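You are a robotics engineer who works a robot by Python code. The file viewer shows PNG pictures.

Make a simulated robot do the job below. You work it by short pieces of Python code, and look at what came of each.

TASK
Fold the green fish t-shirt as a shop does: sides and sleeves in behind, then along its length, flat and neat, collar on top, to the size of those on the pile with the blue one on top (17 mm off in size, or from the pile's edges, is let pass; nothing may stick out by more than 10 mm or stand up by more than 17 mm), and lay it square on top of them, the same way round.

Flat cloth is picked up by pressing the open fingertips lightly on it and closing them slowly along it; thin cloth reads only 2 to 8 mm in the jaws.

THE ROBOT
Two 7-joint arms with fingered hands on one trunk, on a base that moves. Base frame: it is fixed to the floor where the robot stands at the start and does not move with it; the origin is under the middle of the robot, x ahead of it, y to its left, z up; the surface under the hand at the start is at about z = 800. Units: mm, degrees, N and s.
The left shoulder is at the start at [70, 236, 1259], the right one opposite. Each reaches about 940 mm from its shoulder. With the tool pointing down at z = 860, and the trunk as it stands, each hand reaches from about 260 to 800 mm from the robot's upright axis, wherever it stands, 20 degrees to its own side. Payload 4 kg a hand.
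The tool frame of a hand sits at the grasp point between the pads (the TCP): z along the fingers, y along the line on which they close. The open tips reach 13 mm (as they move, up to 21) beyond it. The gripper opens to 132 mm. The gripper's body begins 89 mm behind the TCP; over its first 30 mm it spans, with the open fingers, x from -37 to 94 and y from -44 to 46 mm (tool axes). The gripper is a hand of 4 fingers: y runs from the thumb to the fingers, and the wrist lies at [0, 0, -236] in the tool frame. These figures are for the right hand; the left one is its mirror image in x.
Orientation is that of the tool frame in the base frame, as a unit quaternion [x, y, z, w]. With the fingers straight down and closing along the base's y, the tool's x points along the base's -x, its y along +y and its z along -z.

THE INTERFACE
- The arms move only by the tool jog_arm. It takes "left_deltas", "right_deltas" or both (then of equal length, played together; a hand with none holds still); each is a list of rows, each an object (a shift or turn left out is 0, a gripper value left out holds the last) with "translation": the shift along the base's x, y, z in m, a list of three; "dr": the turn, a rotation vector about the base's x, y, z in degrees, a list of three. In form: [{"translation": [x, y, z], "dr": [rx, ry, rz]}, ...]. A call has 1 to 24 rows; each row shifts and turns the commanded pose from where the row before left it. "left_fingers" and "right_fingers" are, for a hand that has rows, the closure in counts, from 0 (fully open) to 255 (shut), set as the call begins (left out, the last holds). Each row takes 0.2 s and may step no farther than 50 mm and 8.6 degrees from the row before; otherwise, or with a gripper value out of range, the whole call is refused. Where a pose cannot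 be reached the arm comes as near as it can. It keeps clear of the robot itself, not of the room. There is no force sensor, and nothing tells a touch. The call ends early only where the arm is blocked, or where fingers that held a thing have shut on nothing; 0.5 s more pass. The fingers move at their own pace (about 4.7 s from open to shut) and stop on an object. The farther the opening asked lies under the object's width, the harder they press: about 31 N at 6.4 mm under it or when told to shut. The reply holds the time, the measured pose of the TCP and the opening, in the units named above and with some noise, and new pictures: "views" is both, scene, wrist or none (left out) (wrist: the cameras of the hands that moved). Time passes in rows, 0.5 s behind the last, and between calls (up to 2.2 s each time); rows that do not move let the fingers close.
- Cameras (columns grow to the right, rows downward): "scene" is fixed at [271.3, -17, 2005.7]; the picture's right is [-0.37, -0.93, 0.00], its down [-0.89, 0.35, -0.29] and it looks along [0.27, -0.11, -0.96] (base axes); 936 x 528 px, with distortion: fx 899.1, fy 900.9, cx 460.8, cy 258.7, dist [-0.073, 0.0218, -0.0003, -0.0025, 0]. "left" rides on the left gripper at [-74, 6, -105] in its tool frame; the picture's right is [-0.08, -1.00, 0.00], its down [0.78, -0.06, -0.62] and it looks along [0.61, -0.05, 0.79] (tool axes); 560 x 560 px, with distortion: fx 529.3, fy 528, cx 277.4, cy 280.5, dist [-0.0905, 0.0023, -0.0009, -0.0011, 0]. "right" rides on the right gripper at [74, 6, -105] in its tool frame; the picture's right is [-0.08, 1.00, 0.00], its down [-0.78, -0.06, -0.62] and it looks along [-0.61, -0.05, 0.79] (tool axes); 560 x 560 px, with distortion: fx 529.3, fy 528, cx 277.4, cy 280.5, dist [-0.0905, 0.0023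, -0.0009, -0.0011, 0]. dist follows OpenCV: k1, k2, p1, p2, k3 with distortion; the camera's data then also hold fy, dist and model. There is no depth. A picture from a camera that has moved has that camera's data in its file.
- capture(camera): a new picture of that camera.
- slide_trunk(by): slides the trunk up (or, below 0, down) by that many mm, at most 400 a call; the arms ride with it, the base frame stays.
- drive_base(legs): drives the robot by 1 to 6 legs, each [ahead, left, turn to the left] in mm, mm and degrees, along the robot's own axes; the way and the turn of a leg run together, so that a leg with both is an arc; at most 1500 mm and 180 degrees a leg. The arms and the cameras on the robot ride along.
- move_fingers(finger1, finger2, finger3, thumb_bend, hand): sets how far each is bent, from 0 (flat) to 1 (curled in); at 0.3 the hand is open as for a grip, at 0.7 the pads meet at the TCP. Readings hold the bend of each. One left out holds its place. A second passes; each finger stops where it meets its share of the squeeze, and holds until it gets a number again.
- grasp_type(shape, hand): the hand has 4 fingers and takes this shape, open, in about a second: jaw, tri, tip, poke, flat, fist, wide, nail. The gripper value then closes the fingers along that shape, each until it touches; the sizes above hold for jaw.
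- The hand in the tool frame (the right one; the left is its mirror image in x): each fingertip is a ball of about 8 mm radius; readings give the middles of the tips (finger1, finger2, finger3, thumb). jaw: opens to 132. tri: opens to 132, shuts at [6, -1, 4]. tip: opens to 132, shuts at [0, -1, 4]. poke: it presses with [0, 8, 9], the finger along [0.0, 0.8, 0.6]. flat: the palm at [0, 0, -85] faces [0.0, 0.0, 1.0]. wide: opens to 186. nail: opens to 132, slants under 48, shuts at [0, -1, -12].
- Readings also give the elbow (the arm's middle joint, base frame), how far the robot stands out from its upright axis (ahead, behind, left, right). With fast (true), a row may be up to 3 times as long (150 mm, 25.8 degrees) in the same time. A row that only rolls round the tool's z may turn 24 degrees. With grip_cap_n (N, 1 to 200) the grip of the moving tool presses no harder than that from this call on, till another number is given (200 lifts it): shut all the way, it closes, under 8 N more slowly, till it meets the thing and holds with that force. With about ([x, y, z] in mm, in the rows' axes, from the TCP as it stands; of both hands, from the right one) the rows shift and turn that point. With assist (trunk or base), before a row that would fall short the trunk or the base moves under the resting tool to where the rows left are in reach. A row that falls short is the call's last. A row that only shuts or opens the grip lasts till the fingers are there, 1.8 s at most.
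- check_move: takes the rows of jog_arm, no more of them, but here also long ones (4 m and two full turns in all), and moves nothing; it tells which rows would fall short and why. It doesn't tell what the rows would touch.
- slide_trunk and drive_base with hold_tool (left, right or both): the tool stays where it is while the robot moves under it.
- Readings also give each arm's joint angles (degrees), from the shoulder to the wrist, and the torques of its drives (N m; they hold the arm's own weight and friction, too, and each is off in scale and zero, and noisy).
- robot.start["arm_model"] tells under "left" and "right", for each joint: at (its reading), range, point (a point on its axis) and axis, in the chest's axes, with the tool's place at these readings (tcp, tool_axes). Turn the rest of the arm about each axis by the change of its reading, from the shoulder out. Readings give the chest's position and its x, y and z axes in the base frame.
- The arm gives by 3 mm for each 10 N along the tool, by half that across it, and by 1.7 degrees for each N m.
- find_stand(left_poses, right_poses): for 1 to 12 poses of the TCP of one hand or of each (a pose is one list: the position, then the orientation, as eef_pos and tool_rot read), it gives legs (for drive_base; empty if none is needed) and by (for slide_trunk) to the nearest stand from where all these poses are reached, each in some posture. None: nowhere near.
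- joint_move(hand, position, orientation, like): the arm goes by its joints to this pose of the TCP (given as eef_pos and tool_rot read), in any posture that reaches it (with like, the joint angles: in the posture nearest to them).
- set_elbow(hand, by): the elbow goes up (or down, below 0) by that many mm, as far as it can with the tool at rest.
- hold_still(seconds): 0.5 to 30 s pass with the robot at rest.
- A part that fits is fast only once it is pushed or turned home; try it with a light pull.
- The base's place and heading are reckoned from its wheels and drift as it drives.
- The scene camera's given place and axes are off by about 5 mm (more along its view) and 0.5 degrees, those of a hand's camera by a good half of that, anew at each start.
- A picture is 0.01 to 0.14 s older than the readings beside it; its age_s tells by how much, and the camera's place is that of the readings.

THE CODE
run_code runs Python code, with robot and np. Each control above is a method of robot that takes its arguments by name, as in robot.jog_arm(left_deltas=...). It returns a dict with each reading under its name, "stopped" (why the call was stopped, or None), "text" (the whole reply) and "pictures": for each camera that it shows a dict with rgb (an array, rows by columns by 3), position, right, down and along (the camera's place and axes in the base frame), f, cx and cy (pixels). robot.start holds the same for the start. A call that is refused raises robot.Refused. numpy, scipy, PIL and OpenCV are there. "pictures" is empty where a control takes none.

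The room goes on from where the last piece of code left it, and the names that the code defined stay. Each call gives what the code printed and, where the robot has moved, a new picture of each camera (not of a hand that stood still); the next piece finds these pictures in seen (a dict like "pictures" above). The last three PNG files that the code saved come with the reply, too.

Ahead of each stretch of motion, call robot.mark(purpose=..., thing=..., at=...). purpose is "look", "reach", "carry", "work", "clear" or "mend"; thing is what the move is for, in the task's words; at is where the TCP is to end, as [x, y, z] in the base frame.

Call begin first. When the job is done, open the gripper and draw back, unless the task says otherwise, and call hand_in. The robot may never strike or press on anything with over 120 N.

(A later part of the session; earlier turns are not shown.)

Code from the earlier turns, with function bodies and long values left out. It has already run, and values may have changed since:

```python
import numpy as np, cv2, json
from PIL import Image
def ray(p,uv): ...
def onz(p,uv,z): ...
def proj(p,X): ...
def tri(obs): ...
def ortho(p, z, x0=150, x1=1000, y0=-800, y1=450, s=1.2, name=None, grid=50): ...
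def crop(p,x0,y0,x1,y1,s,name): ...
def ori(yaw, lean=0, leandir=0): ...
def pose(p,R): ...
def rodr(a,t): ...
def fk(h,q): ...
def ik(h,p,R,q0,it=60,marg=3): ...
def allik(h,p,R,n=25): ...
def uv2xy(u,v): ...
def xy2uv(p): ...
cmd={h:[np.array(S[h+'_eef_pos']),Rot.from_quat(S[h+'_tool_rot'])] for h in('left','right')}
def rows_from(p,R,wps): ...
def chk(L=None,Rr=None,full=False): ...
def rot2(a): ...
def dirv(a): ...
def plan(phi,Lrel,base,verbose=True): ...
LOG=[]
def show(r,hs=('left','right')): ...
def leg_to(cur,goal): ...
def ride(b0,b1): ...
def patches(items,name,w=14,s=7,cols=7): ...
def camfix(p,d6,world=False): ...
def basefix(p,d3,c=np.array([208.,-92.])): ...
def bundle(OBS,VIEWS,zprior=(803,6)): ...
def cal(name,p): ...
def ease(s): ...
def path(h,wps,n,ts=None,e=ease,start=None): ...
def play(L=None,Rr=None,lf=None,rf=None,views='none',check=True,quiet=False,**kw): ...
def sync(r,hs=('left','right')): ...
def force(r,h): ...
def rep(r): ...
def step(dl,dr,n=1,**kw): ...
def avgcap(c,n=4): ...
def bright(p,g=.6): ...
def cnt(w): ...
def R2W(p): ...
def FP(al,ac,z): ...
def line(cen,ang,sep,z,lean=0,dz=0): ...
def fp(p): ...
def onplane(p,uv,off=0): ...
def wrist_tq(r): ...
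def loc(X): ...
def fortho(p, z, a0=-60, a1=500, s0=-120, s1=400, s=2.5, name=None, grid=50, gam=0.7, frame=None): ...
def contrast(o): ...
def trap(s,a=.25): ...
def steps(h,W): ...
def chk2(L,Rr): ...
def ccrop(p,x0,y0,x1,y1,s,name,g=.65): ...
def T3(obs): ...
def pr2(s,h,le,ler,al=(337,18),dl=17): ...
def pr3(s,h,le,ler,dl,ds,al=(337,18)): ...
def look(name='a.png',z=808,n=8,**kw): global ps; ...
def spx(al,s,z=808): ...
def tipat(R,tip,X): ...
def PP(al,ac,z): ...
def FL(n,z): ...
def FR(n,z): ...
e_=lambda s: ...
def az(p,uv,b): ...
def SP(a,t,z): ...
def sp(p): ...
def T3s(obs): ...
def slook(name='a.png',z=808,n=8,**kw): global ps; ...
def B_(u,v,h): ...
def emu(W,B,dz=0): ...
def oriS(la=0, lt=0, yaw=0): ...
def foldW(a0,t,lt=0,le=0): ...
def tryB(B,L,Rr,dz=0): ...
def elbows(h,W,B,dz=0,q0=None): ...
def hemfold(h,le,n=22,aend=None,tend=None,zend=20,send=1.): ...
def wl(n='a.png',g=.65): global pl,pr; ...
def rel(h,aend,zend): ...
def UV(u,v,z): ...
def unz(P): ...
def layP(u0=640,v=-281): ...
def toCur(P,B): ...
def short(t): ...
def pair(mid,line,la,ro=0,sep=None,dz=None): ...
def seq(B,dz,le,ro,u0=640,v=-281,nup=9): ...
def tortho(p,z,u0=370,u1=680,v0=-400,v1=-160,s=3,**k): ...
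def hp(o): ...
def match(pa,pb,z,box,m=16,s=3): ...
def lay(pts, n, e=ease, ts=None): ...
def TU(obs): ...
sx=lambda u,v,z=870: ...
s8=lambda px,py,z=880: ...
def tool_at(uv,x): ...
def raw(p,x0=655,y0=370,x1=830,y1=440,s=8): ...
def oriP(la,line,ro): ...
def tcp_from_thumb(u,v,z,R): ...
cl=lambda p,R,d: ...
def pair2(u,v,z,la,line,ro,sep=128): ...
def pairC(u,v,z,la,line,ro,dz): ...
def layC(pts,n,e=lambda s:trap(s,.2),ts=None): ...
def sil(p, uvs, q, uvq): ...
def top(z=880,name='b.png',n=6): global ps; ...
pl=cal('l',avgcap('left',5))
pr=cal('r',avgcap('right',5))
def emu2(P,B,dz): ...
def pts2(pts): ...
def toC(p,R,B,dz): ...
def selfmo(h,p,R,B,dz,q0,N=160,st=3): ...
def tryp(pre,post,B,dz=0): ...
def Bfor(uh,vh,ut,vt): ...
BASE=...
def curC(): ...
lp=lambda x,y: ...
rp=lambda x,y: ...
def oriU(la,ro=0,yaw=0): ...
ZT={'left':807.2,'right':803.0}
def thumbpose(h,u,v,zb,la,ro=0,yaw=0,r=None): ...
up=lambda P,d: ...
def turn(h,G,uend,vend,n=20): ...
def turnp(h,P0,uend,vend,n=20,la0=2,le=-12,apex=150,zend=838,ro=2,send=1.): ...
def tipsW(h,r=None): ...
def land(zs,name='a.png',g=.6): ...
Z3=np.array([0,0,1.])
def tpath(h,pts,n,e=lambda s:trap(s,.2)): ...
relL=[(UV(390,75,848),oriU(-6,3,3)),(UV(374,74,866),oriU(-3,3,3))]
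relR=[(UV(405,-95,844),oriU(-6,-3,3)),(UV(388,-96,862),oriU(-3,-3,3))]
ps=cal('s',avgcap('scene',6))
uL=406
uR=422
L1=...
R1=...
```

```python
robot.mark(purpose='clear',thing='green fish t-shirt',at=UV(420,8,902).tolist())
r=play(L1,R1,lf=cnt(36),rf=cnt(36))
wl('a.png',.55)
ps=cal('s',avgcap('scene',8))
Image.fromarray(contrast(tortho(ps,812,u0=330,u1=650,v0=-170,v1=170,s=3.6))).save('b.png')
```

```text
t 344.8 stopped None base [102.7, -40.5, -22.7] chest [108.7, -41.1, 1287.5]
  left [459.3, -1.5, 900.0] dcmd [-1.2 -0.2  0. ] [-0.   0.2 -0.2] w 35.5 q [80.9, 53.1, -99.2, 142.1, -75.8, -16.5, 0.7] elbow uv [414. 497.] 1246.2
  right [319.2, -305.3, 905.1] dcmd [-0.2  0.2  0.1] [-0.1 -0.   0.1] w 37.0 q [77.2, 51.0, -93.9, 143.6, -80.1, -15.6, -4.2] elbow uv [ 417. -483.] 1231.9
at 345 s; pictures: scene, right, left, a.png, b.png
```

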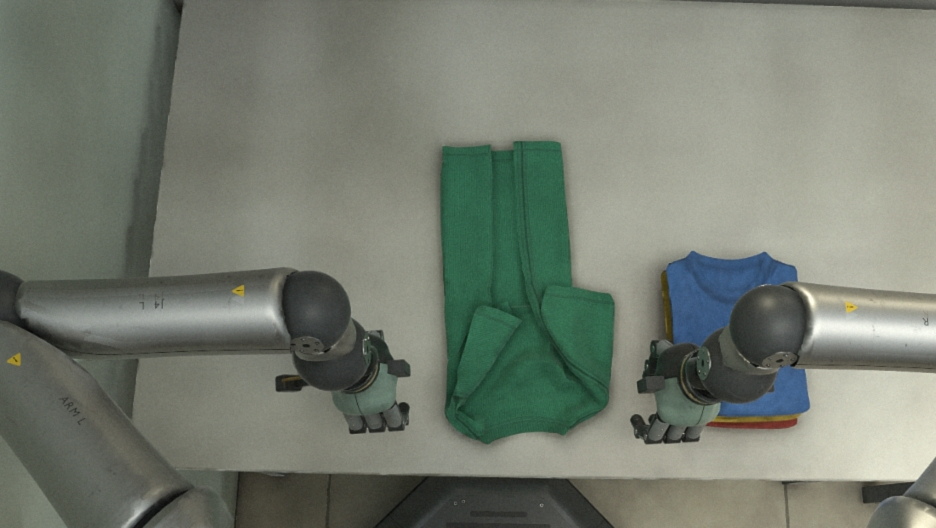

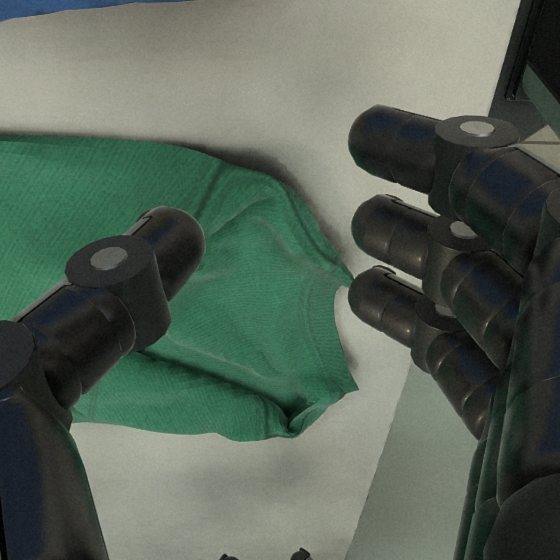

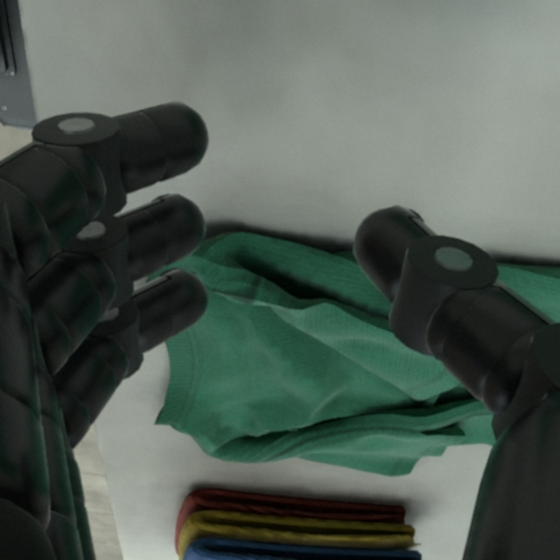

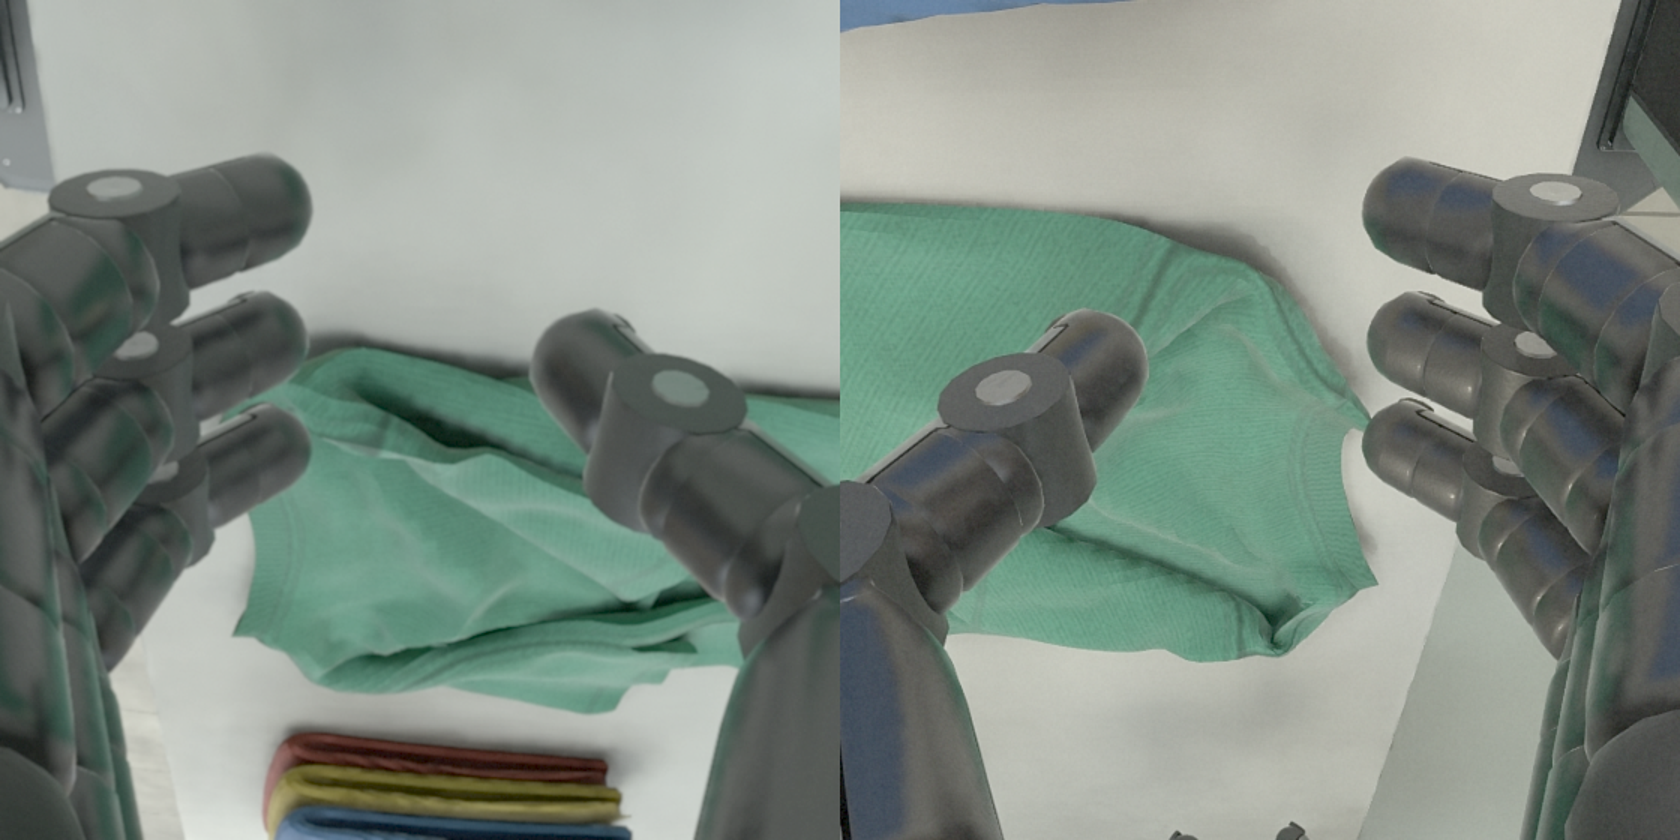

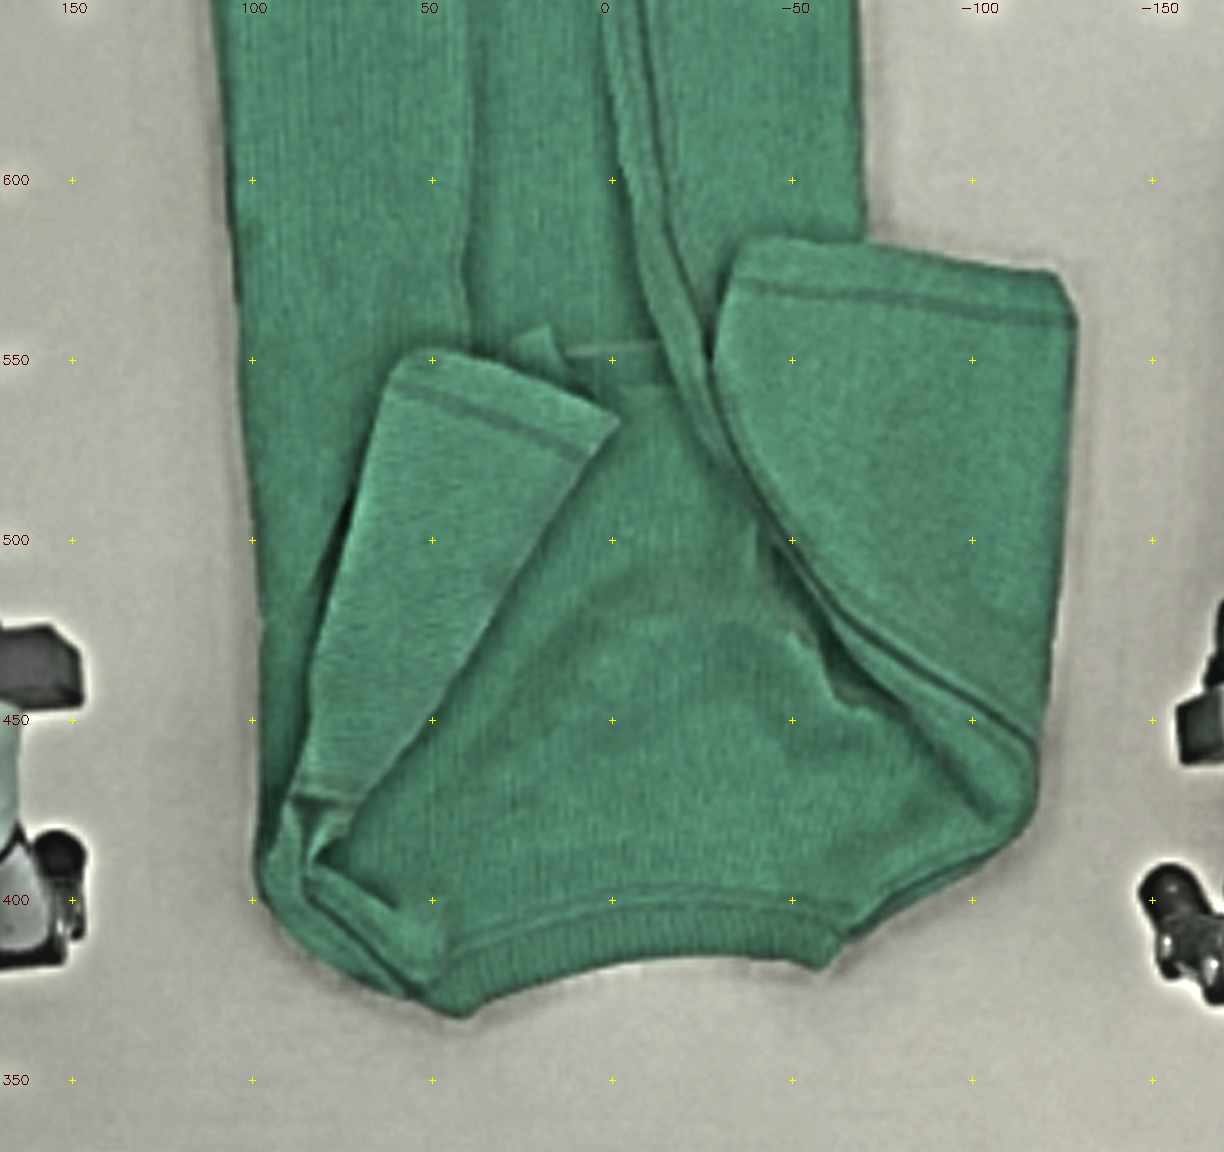

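```python
r=LOG[-1];print(r['left_joint torques'],r['right_joint torques'],r['left_elbow'],r['stands out'])
PS4=ps;PL4=pl;PR4=pr
ccrop(pl,130,200,560,490,3.6,'a.png',.55);ccrop(pr,0,110,400,460,3.4,'c.png',.6)
Image.fromarray(contrast(tortho(ps,815,u0=350,u1=600,v0=-30,v1=130,s=5))).save('b.png')
print('tipL',TU([(pr,rp(1379,585)),(ps,sx(367.5,42,812))]),'tipR',TU([(pl,lp(232,636)),(ps,sx(380.5,-59,812))]))
print('seamL',TU([(pl,lp(385,415)),(ps,sx(428,89,812))]),'seamR',TU([(pr,rp(1172,240)),(ps,sx(442,-117,812))]))
print('cuffR',TU([(pl,lp(612,711)),(ps,sx(562,-129,812))]))
```

```text
[13.1, 1.2, 6.71, 2.89, 0.24, 0.05, 0.05] [9.78, 2.11, 7.0, 0.26, 0.49, -0.11, -0.41] [572.9, 300.2, 1246.2] [390.0, 290.0, 570.0, 550.0]
tipL ([364.2, 41.8], np.float64(822.4), [2.4, 2.4]) tipR ([378.8, -57.3], np.float64(825.8), [0.3, 0.3])
seamL ([426.4, 88.9], np.float64(826.8), [0.5, 0.5]) seamR ([440.3, -118.1], np.float64(805.6), [2.6, 2.6])
cuffR ([567.1, -127.0], np.float64(814.4), [5.8, 5.8])
at 345 s; pictures: a.png, c.png, b.png
```

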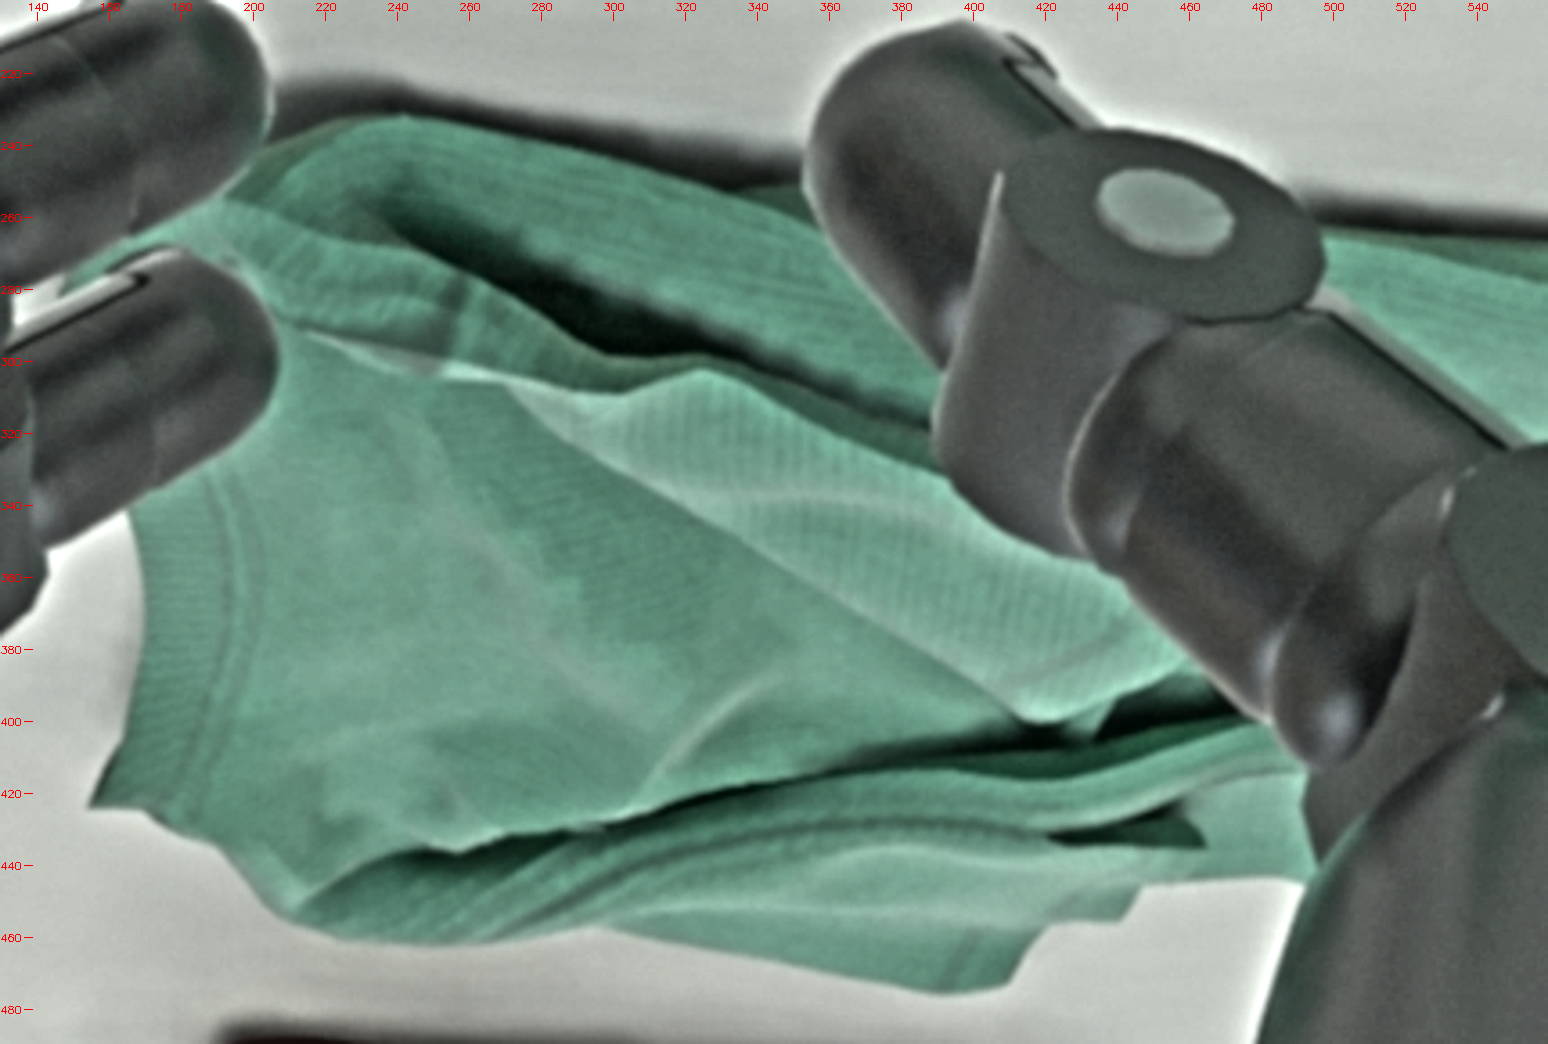

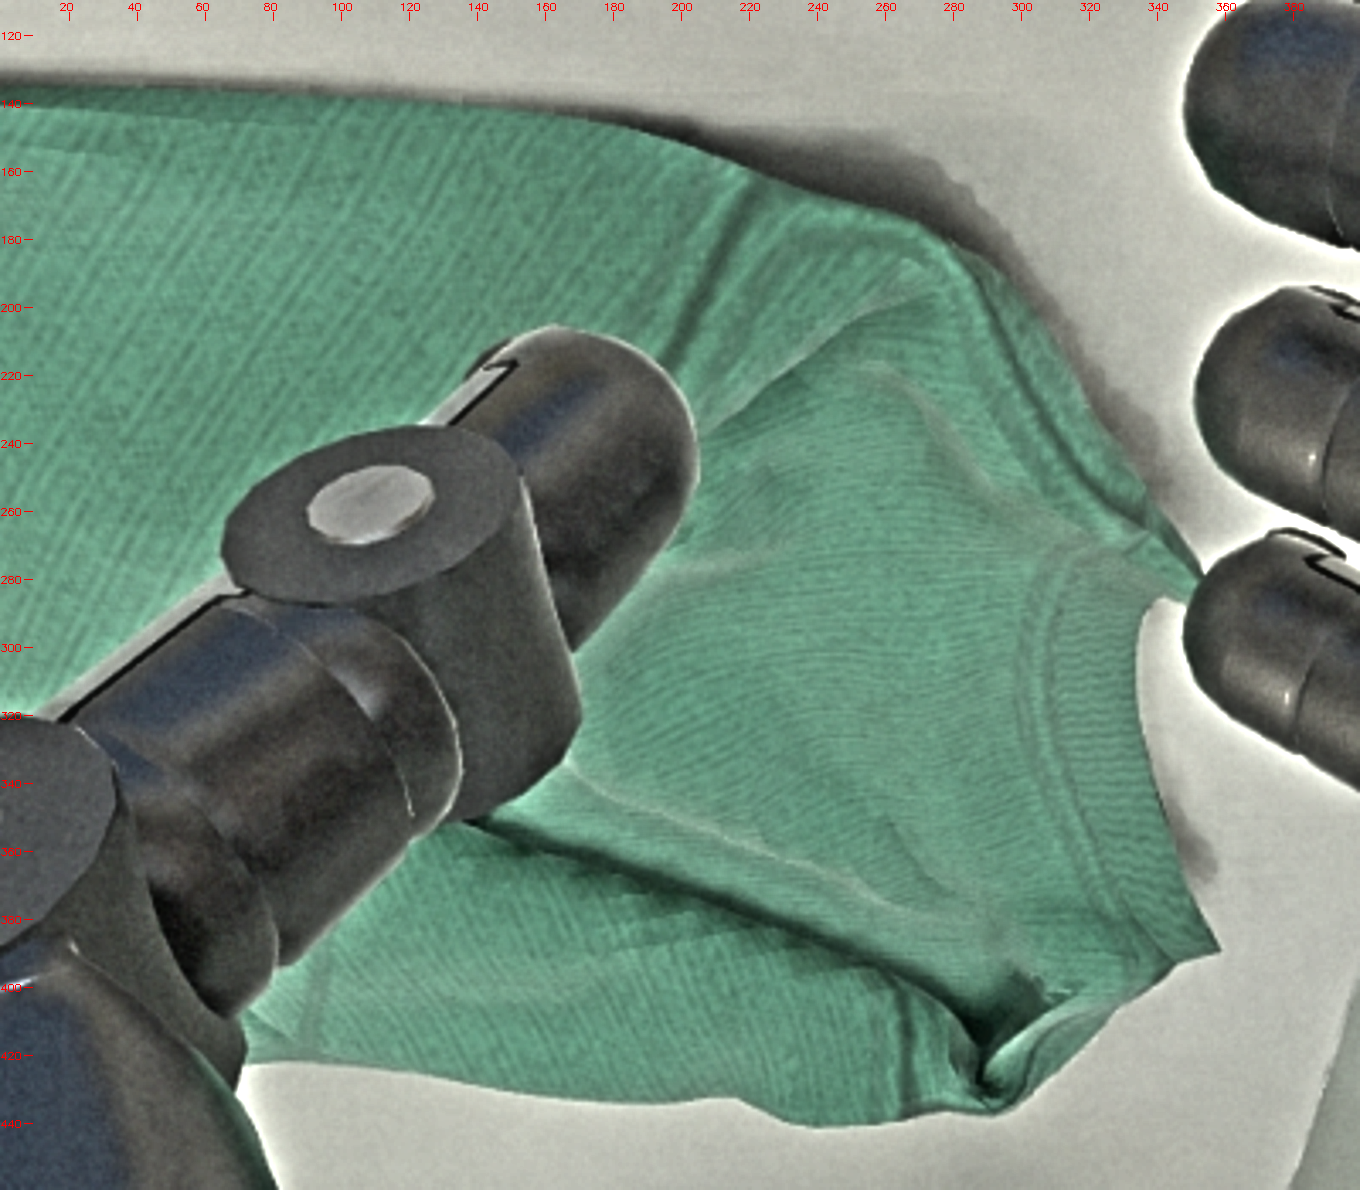

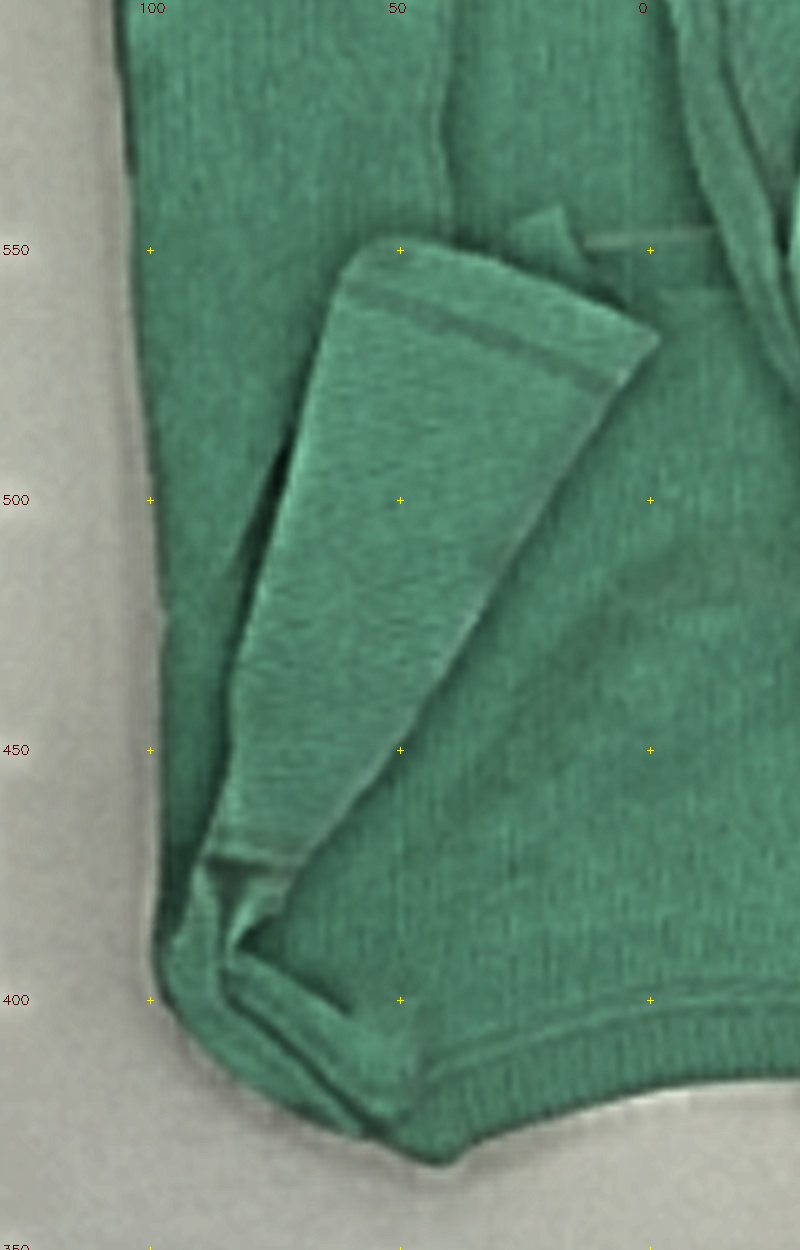

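```python
print('wall at floor',xy2uv(onz(ps,(237.5,490),0)).round(0),xy2uv(onz(ps,(237,520),0)).round(0),'table end',xy2uv(onz(ps,(128,466),803)).round(0),xy2uv(onz(ps,(182,5),803)).round(0))
# height of the sleeve's outer edge: scene curtain against left wrist silhouettes
def curtain(p,px,poly,z0=812):
    best=None
    for z in np.arange(800,850,.25):
        X=onz(p,px,z);q=xy2uv(onz(ps,proj(ps,X)[0],z0));P=np.array(poly,float)
        d=min(np.linalg.norm(q-(a+np.clip((q-a)@(b-a)/((b-a)@(b-a)),0,1)*(b-a))) for a,b in zip(P[:-1],P[1:]))
        if best is None or d<best[0]:best=(round(d,1),xy2uv(X).round(1).tolist(),z)
    return best
edge=[(428,89),(460,83.5),(500,73),(545,62)]
for px in[(280,290),(300,298),(326,299),(360,311),(388,322)]: print('low',px,curtain(pl,px,edge,815))
for px in[(326,303),(360,320),(390,332)]: print('ridge',px,curtain(pl,px,edge,815))
print('inner cuff corner',TU([(pl,(416,400)),(ps,sx(532,-2,815))]),'outer cuff',TU([(pr,(75,421)),(ps,sx(548,59,815))]))
side=[(410,99),(480,97),(550,103),(600,106)]
for px in[(240,232),(300,243),(350,258)]: print('side',px,curtain(pl,px,side,815))
```

```text
wall at floor [327. 555.] [264. 551.] table end [326. 514.] [1018.  520.]
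low (280, 290) (np.float64(0.1), [437.9, 86.8], np.float64(831.5))
low (300, 298) (np.float64(0.0), [447.1, 85.1], np.float64(833.5))
low (326, 299) (np.float64(0.0), [459.7, 82.9], np.float64(830.25))
low (360, 311) (np.float64(0.1), [476.8, 78.3], np.float64(831.25))
low (388, 322) (np.float64(0.1), [491.3, 74.4], np.float64(832.75))
ridge (326, 303) (np.float64(0.1), [459.5, 82.9], np.float64(832.75))
ridge (360, 320) (np.float64(0.0), [476.2, 78.3], np.float64(836.75))
ridge (390, 332) (np.float64(0.1), [491.6, 74.1], np.float64(838.5))
inner cuff corner ([531.1, -0.7], np.float64(826.2), [1.7, 1.7]) outer cuff ([544.4, 59.1], np.float64(833.6), [0.9, 0.9])
side (240, 232) (np.float64(0.0), [417.5, 98.9], np.float64(809.75))
side (300, 243) (np.float64(0.1), [445.2, 98.0], np.float64(811.25))
side (350, 258) (np.float64(0.1), [468.4, 97.2], np.float64(816.5))
at 345 s; pictures: none, as the robot has not moved
```

```python
def TP(h,u,v,zb,la,ro,yaw,w):
    R=oriU(la,ro,yaw);return UV(u,v,ZT[h]+zb+8)-R.apply([0.4,-(w/2+9.6),4.0]),R
G=TP('left',525,78.5,12,5,0,74,32)
L1=path('left',[(G[0]+[0,0,52],oriU(3,2,66)),up(G,22)],14,ts=[0,.72,1])
fin=[G,up(G,30),(UV(490,10,875),oriU(0,0,55)),(UV(478,-20,840),oriU(-8,0,40)),(UV(455,-45,870),oriU(-8,0,40))]
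print(steps('left',L1),short(chk2(L1+fin,None)),[e[0] for e in elbows('left',L1[1::3],BASE,30)])
robot.mark(purpose='reach',thing='green fish t-shirt',at=G[0].tolist())
r=play(L1,None,lf=cnt(32))
wl('c.png',.55);land({'left':(833,820),'right':(803,)})
```

```text
(26, np.float64(9.6)) every row is in reach [[440.0, 474.0], [493.0, 397.0], [515.0, 341.0], [516.0, 338.0], [515.0, 341.0]]
Traceback (most recent call last):
  File "code187", line 8, in <module>
    r=play(L1,None,lf=cnt(32))
  File "code15", line 21, in play
    r=robot.jog_arm(views=views,**a,**kw)
Refused: row 4 steps farther than a row can; nothing moved
at 345 s; pictures: scene
```

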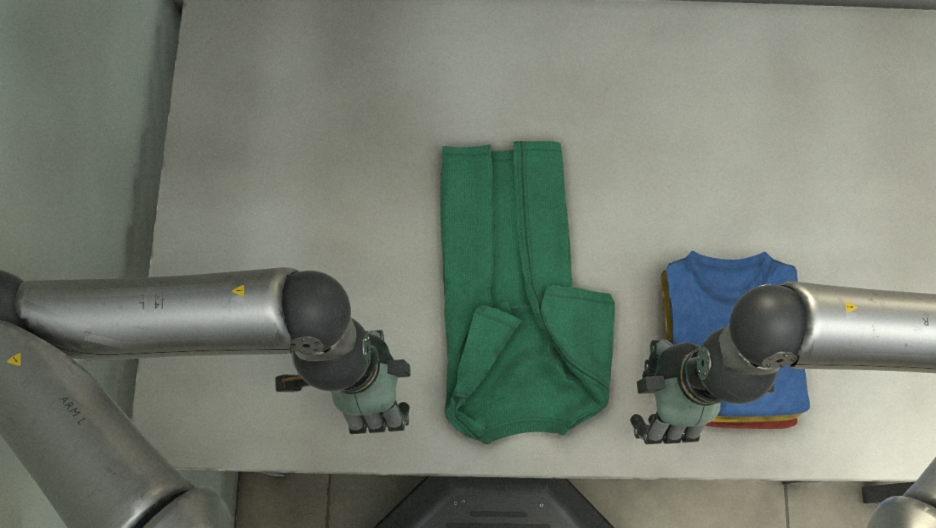

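```python
L1=path('left',[(G[0]+[0,0,52],oriU(3,2,64)),up(G,22)],16,ts=[0,.74,1],e=lambda s:trap(s,.2))
print(steps('left',L1))
r=play(L1,None,lf=cnt(32))
wl('c.png',.55);land({'left':(833,820),'right':(803,)})
```

```text
(24, np.float64(8.0))
t 348.4 stopped None base [102.7, -40.5, -22.7] chest [108.9, -42.3, 1288.4]
  left [499.0, -149.1, 854.8] dcmd [-0.6 -0.9 -0.6] [ 0.4  0.  -0.2] w 32.5 q [85.7, 23.1, -107.9, 112.3, -68.8, -9.3, 72.8] elbow uv [514. 346.] 1253.8
  right [318.9, -305.6, 904.4] dcmd [-0.5 -0.1 -0.6] [-0.1 -0.   0.1] w 37.0 q [77.0, 51.0, -94.0, 143.6, -80.0, -16.0, -4.2] elbow uv [ 417. -483.] 1231.9
at 348 s; pictures: scene, left, c.png, a.png
```

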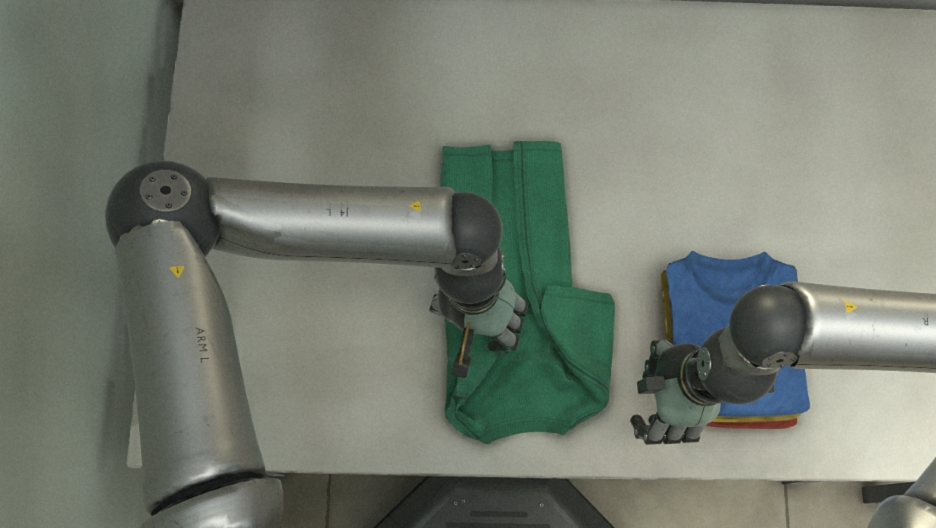

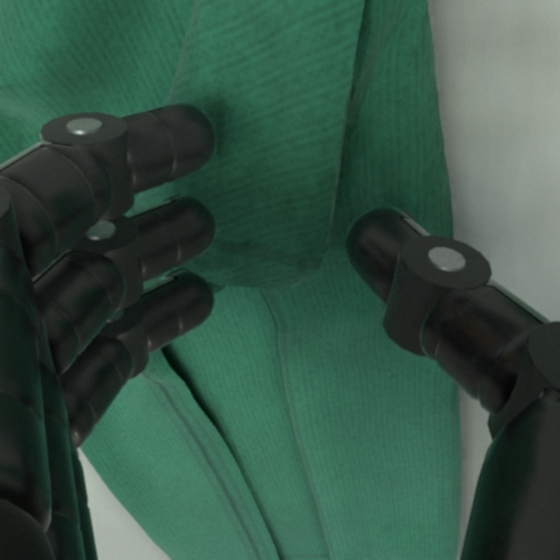

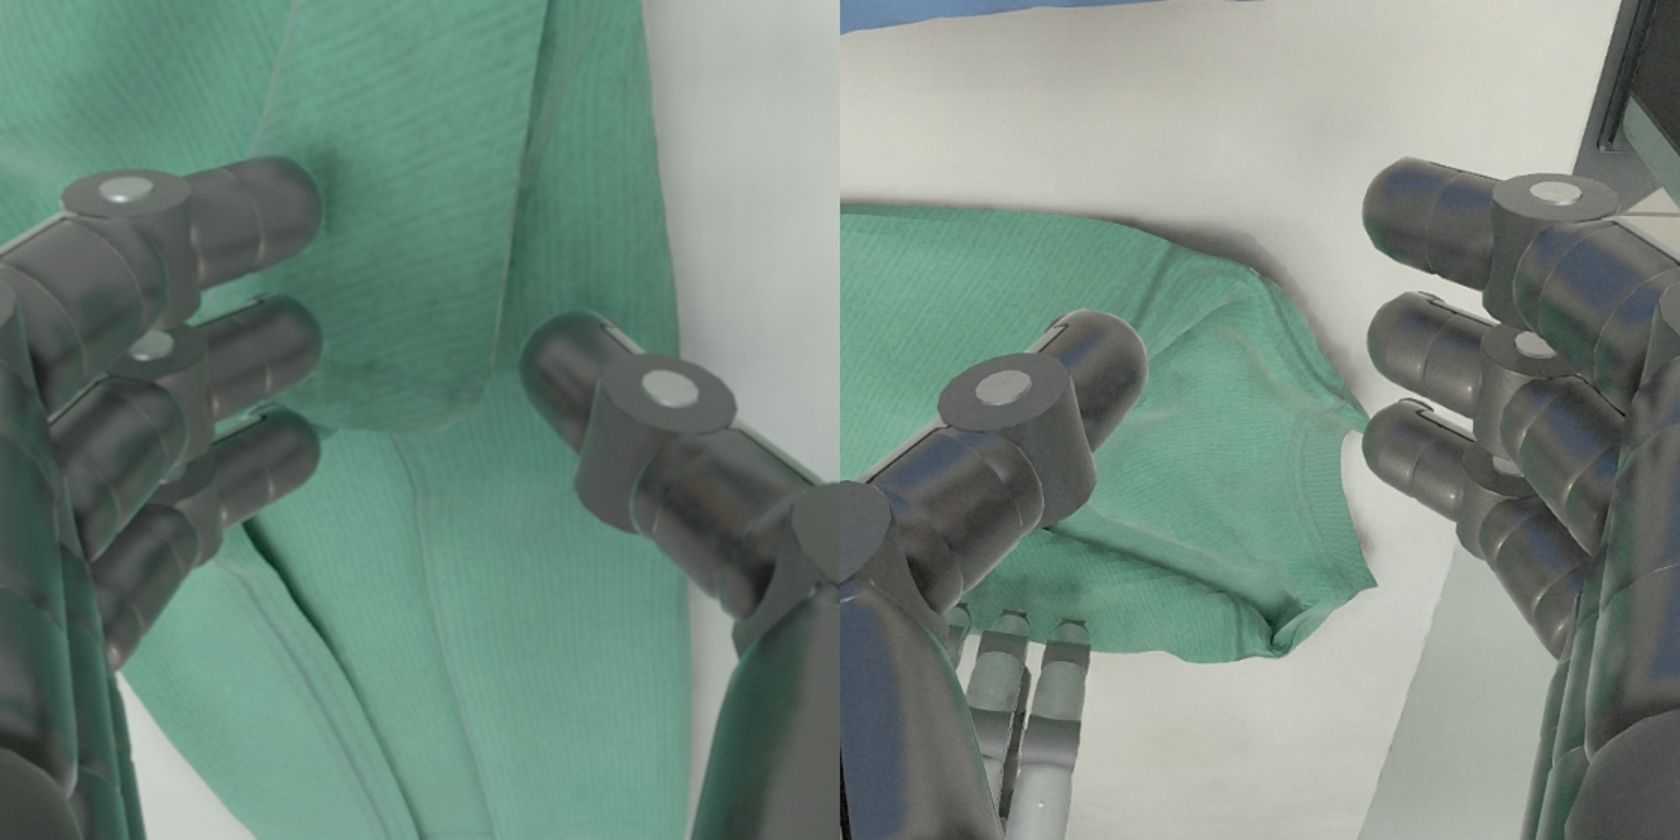

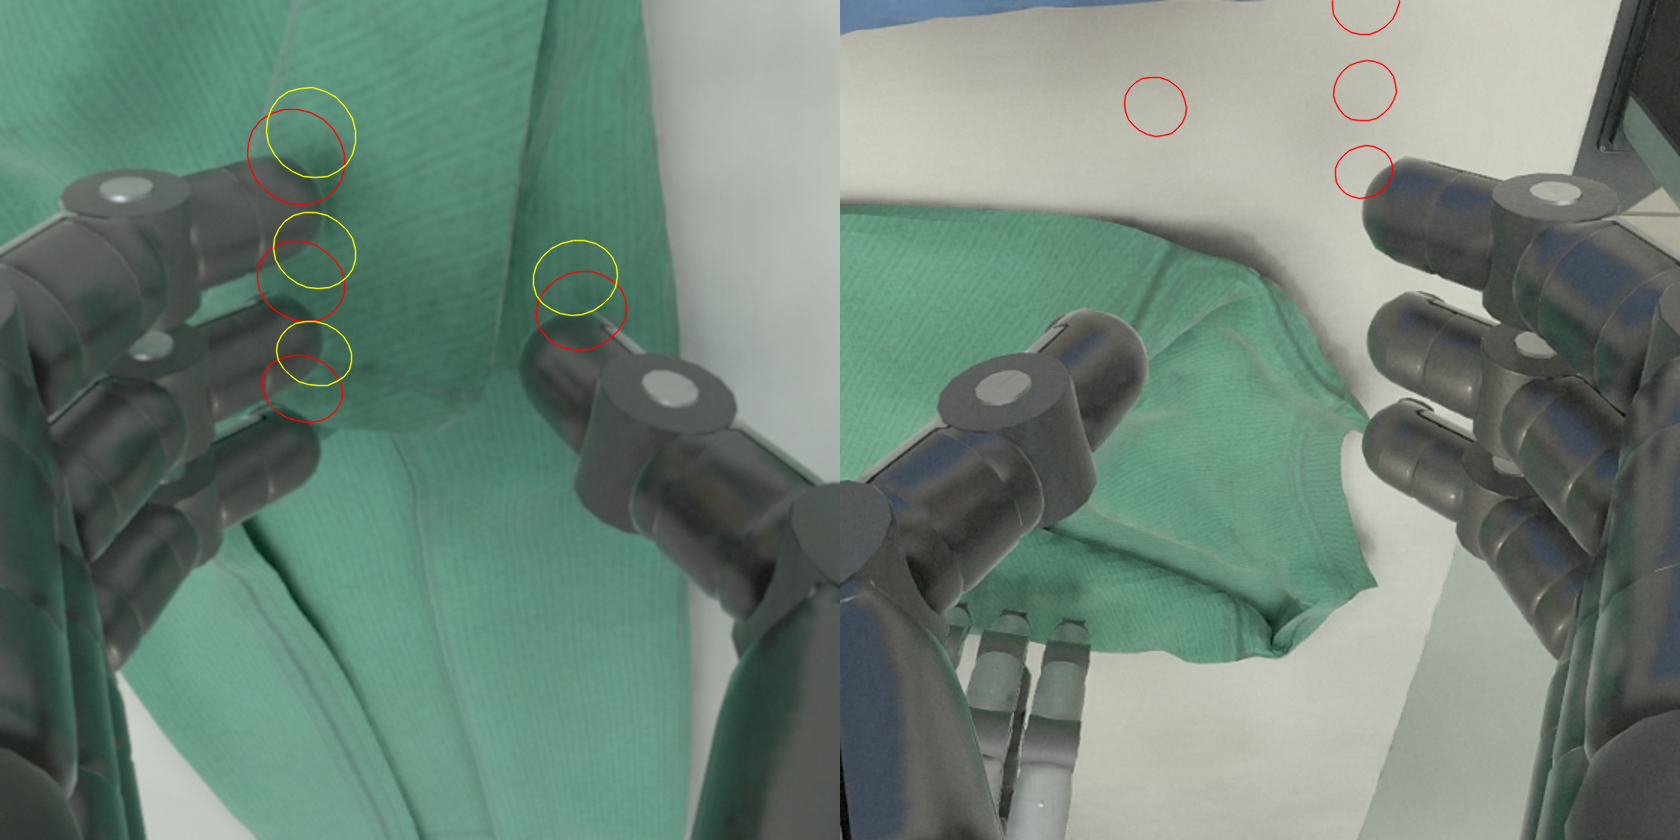

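```python
print('cuff corner',TU([(pl,lp(470,418)),(PS4,proj(PS4,UV(550,56,815))[0])]),'flap edge',TU([(pl,lp(415,490)),(PS4,proj(PS4,UV(572,41,812))[0])]))
robot.mark(purpose='mend',thing='green fish t-shirt',at=G[0].tolist())
L1=path('left',[G],5)
r=play(L1,None,quiet=True)
print([(xy2uv(T).round(1).tolist(),round(T[2]-8-ZT['left'],1)) for T in tipsW('left')])
wl('c.png',.55)
```

```text
cuff corner ([545.4, 56.0], np.float64(833.5), [0.4, 0.4]) flap edge ([567.4, 40.9], np.float64(828.7), [0.7, 0.7])
[([489.5, 35.4], np.float64(14.4)), ([511.6, 30.2], np.float64(13.8)), ([534.4, 24.2], np.float64(14.0)), ([524.3, 78.9], np.float64(12.0))]
at 350 s; pictures: scene, left, c.png
```

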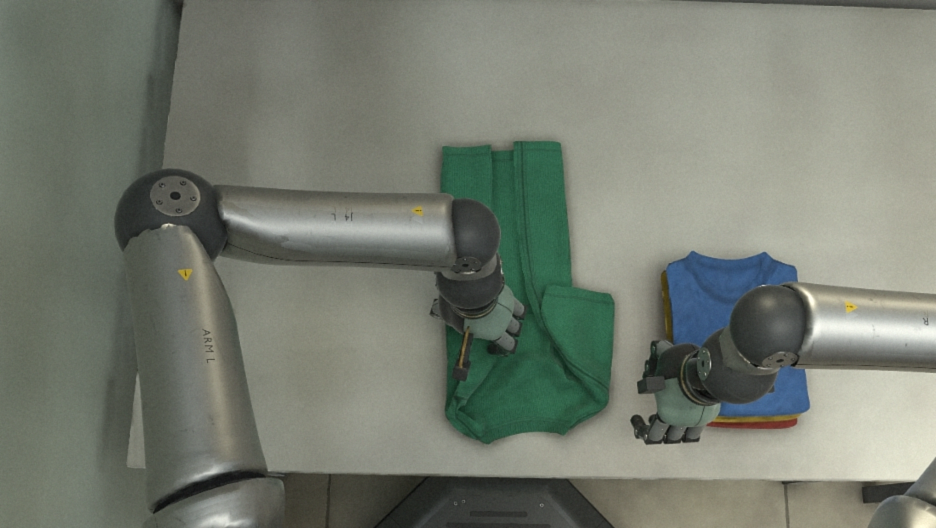

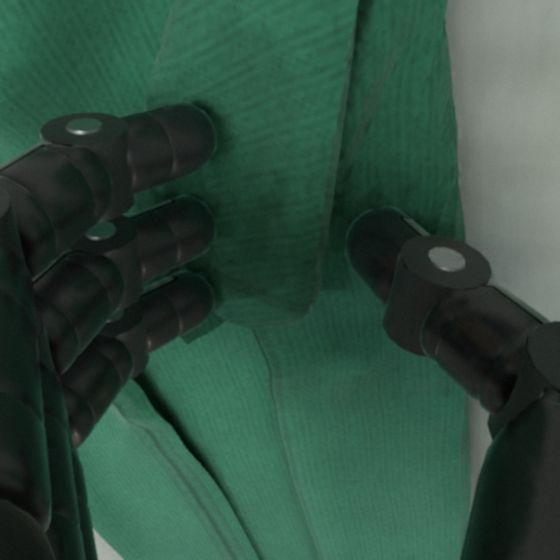

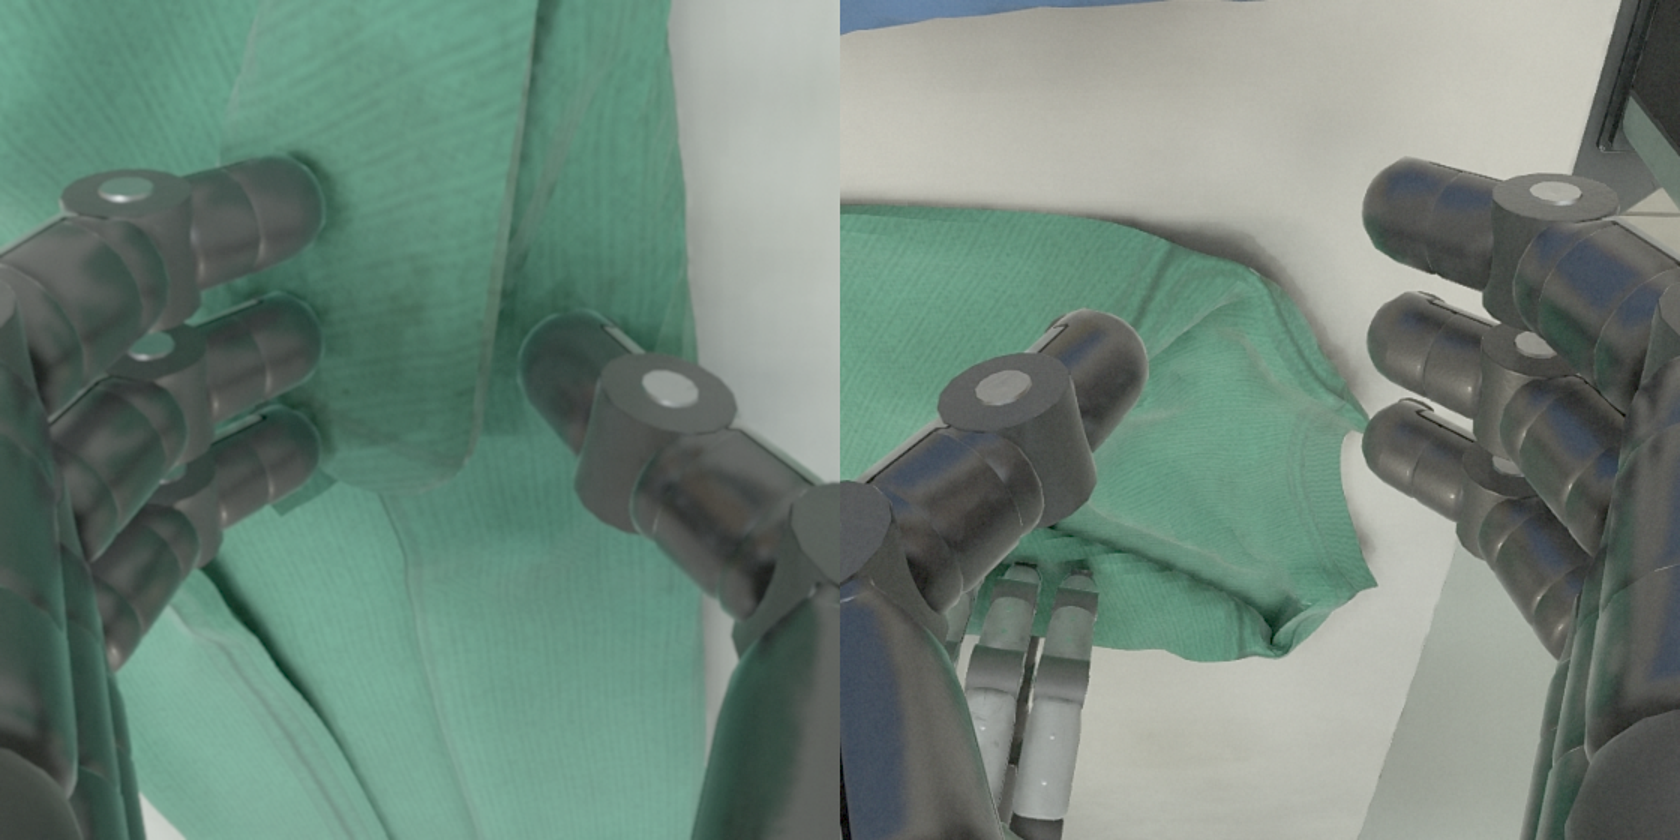

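```python
for z in(826,830,834,838,842): print(z,xy2uv(onz(pl,lp(462,478),z)).round(1),xy2uv(onz(pl,lp(403,540),z)).round(1))
ccrop(pl,200,100,480,420,4,'c.png',.5)
```

```text
826 [547.6  54.4] [562.5  40.4]
830 [544.1  55.1] [558.5  41.6]
834 [540.7  55.7] [554.5  42.7]
838 [537.2  56.4] [550.5  43.9]
842 [533.8  57. ] [546.5  45. ]
at 350 s; pictures: c.png
```

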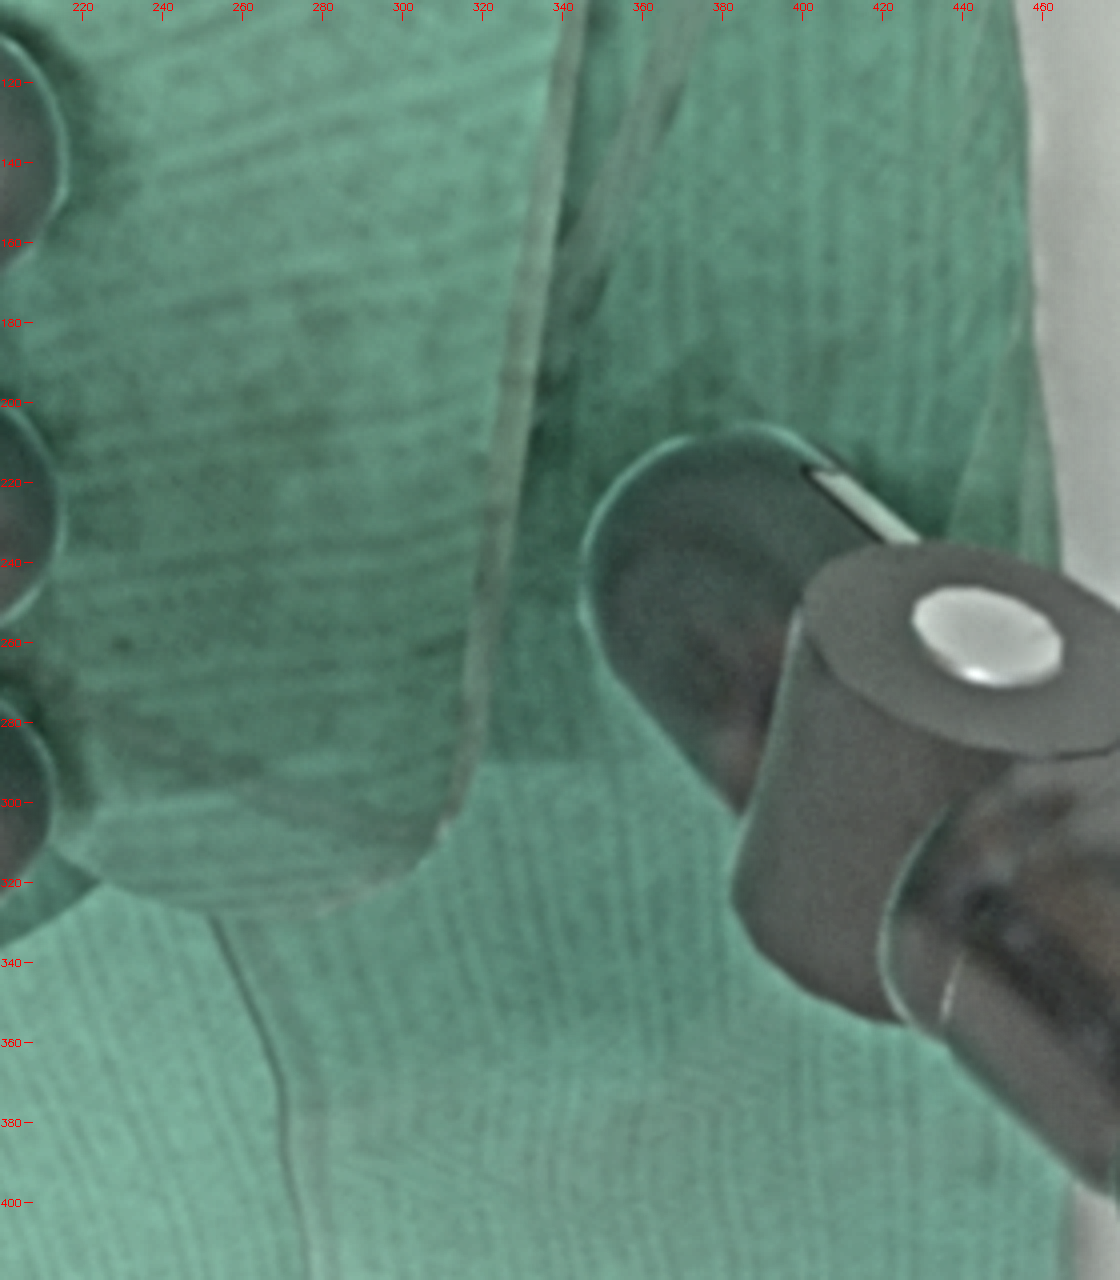

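```python
pL=cmd['left'][0].copy();R=cmd['left'][1]
Lc=[(pL+Z3*z,R) for z in(0,0,1,2.5,4,5,5,5)]
r=play(Lc,None,lf=255,check=False,quiet=True);print(r['left_fingertips'],r['left_gripper_width'])
if not r['stopped']:
    uv=xy2uv(pL);print(uv)
    L1=path('left',[(UV(uv[0]-3,uv[1]-5,850),oriU(3,0,72)),(UV(uv[0]-14,uv[1]-24,866),oriU(0,0,62))],6)
    r=play(L1,None)
wl('c.png',.55)
```

```text
[[-22.8, -5.1, 3.0], [-0.5, 7.4, 6.4], [23.6, -3.4, 2.7], [0.3, -9.9, 4.7]] 0.0
[518.25966249  54.26211863]
t 355.3 stopped None base [102.7, -40.5, -22.7] chest [108.9, -42.4, 1286.9]
  left [476.8, -166.1, 865.3] dcmd [-0.7 -1.1 -0.7] [ 0.2 -0.2 -0.1] w 0.0 q [91.5, 13.3, -112.3, 113.0, -69.3, -7.4, 71.6] elbow uv [528. 289.] 1284.0
  right [318.8, -305.8, 904.3] dcmd [-0.6 -0.3 -0.7] [-0.1 -0.   0.1] w 37.0 q [77.2, 51.0, -93.9, 143.8, -80.1, -15.7, -4.0] elbow uv [ 418. -483.] 1231.0
at 356 s; pictures: scene, left, c.png
```

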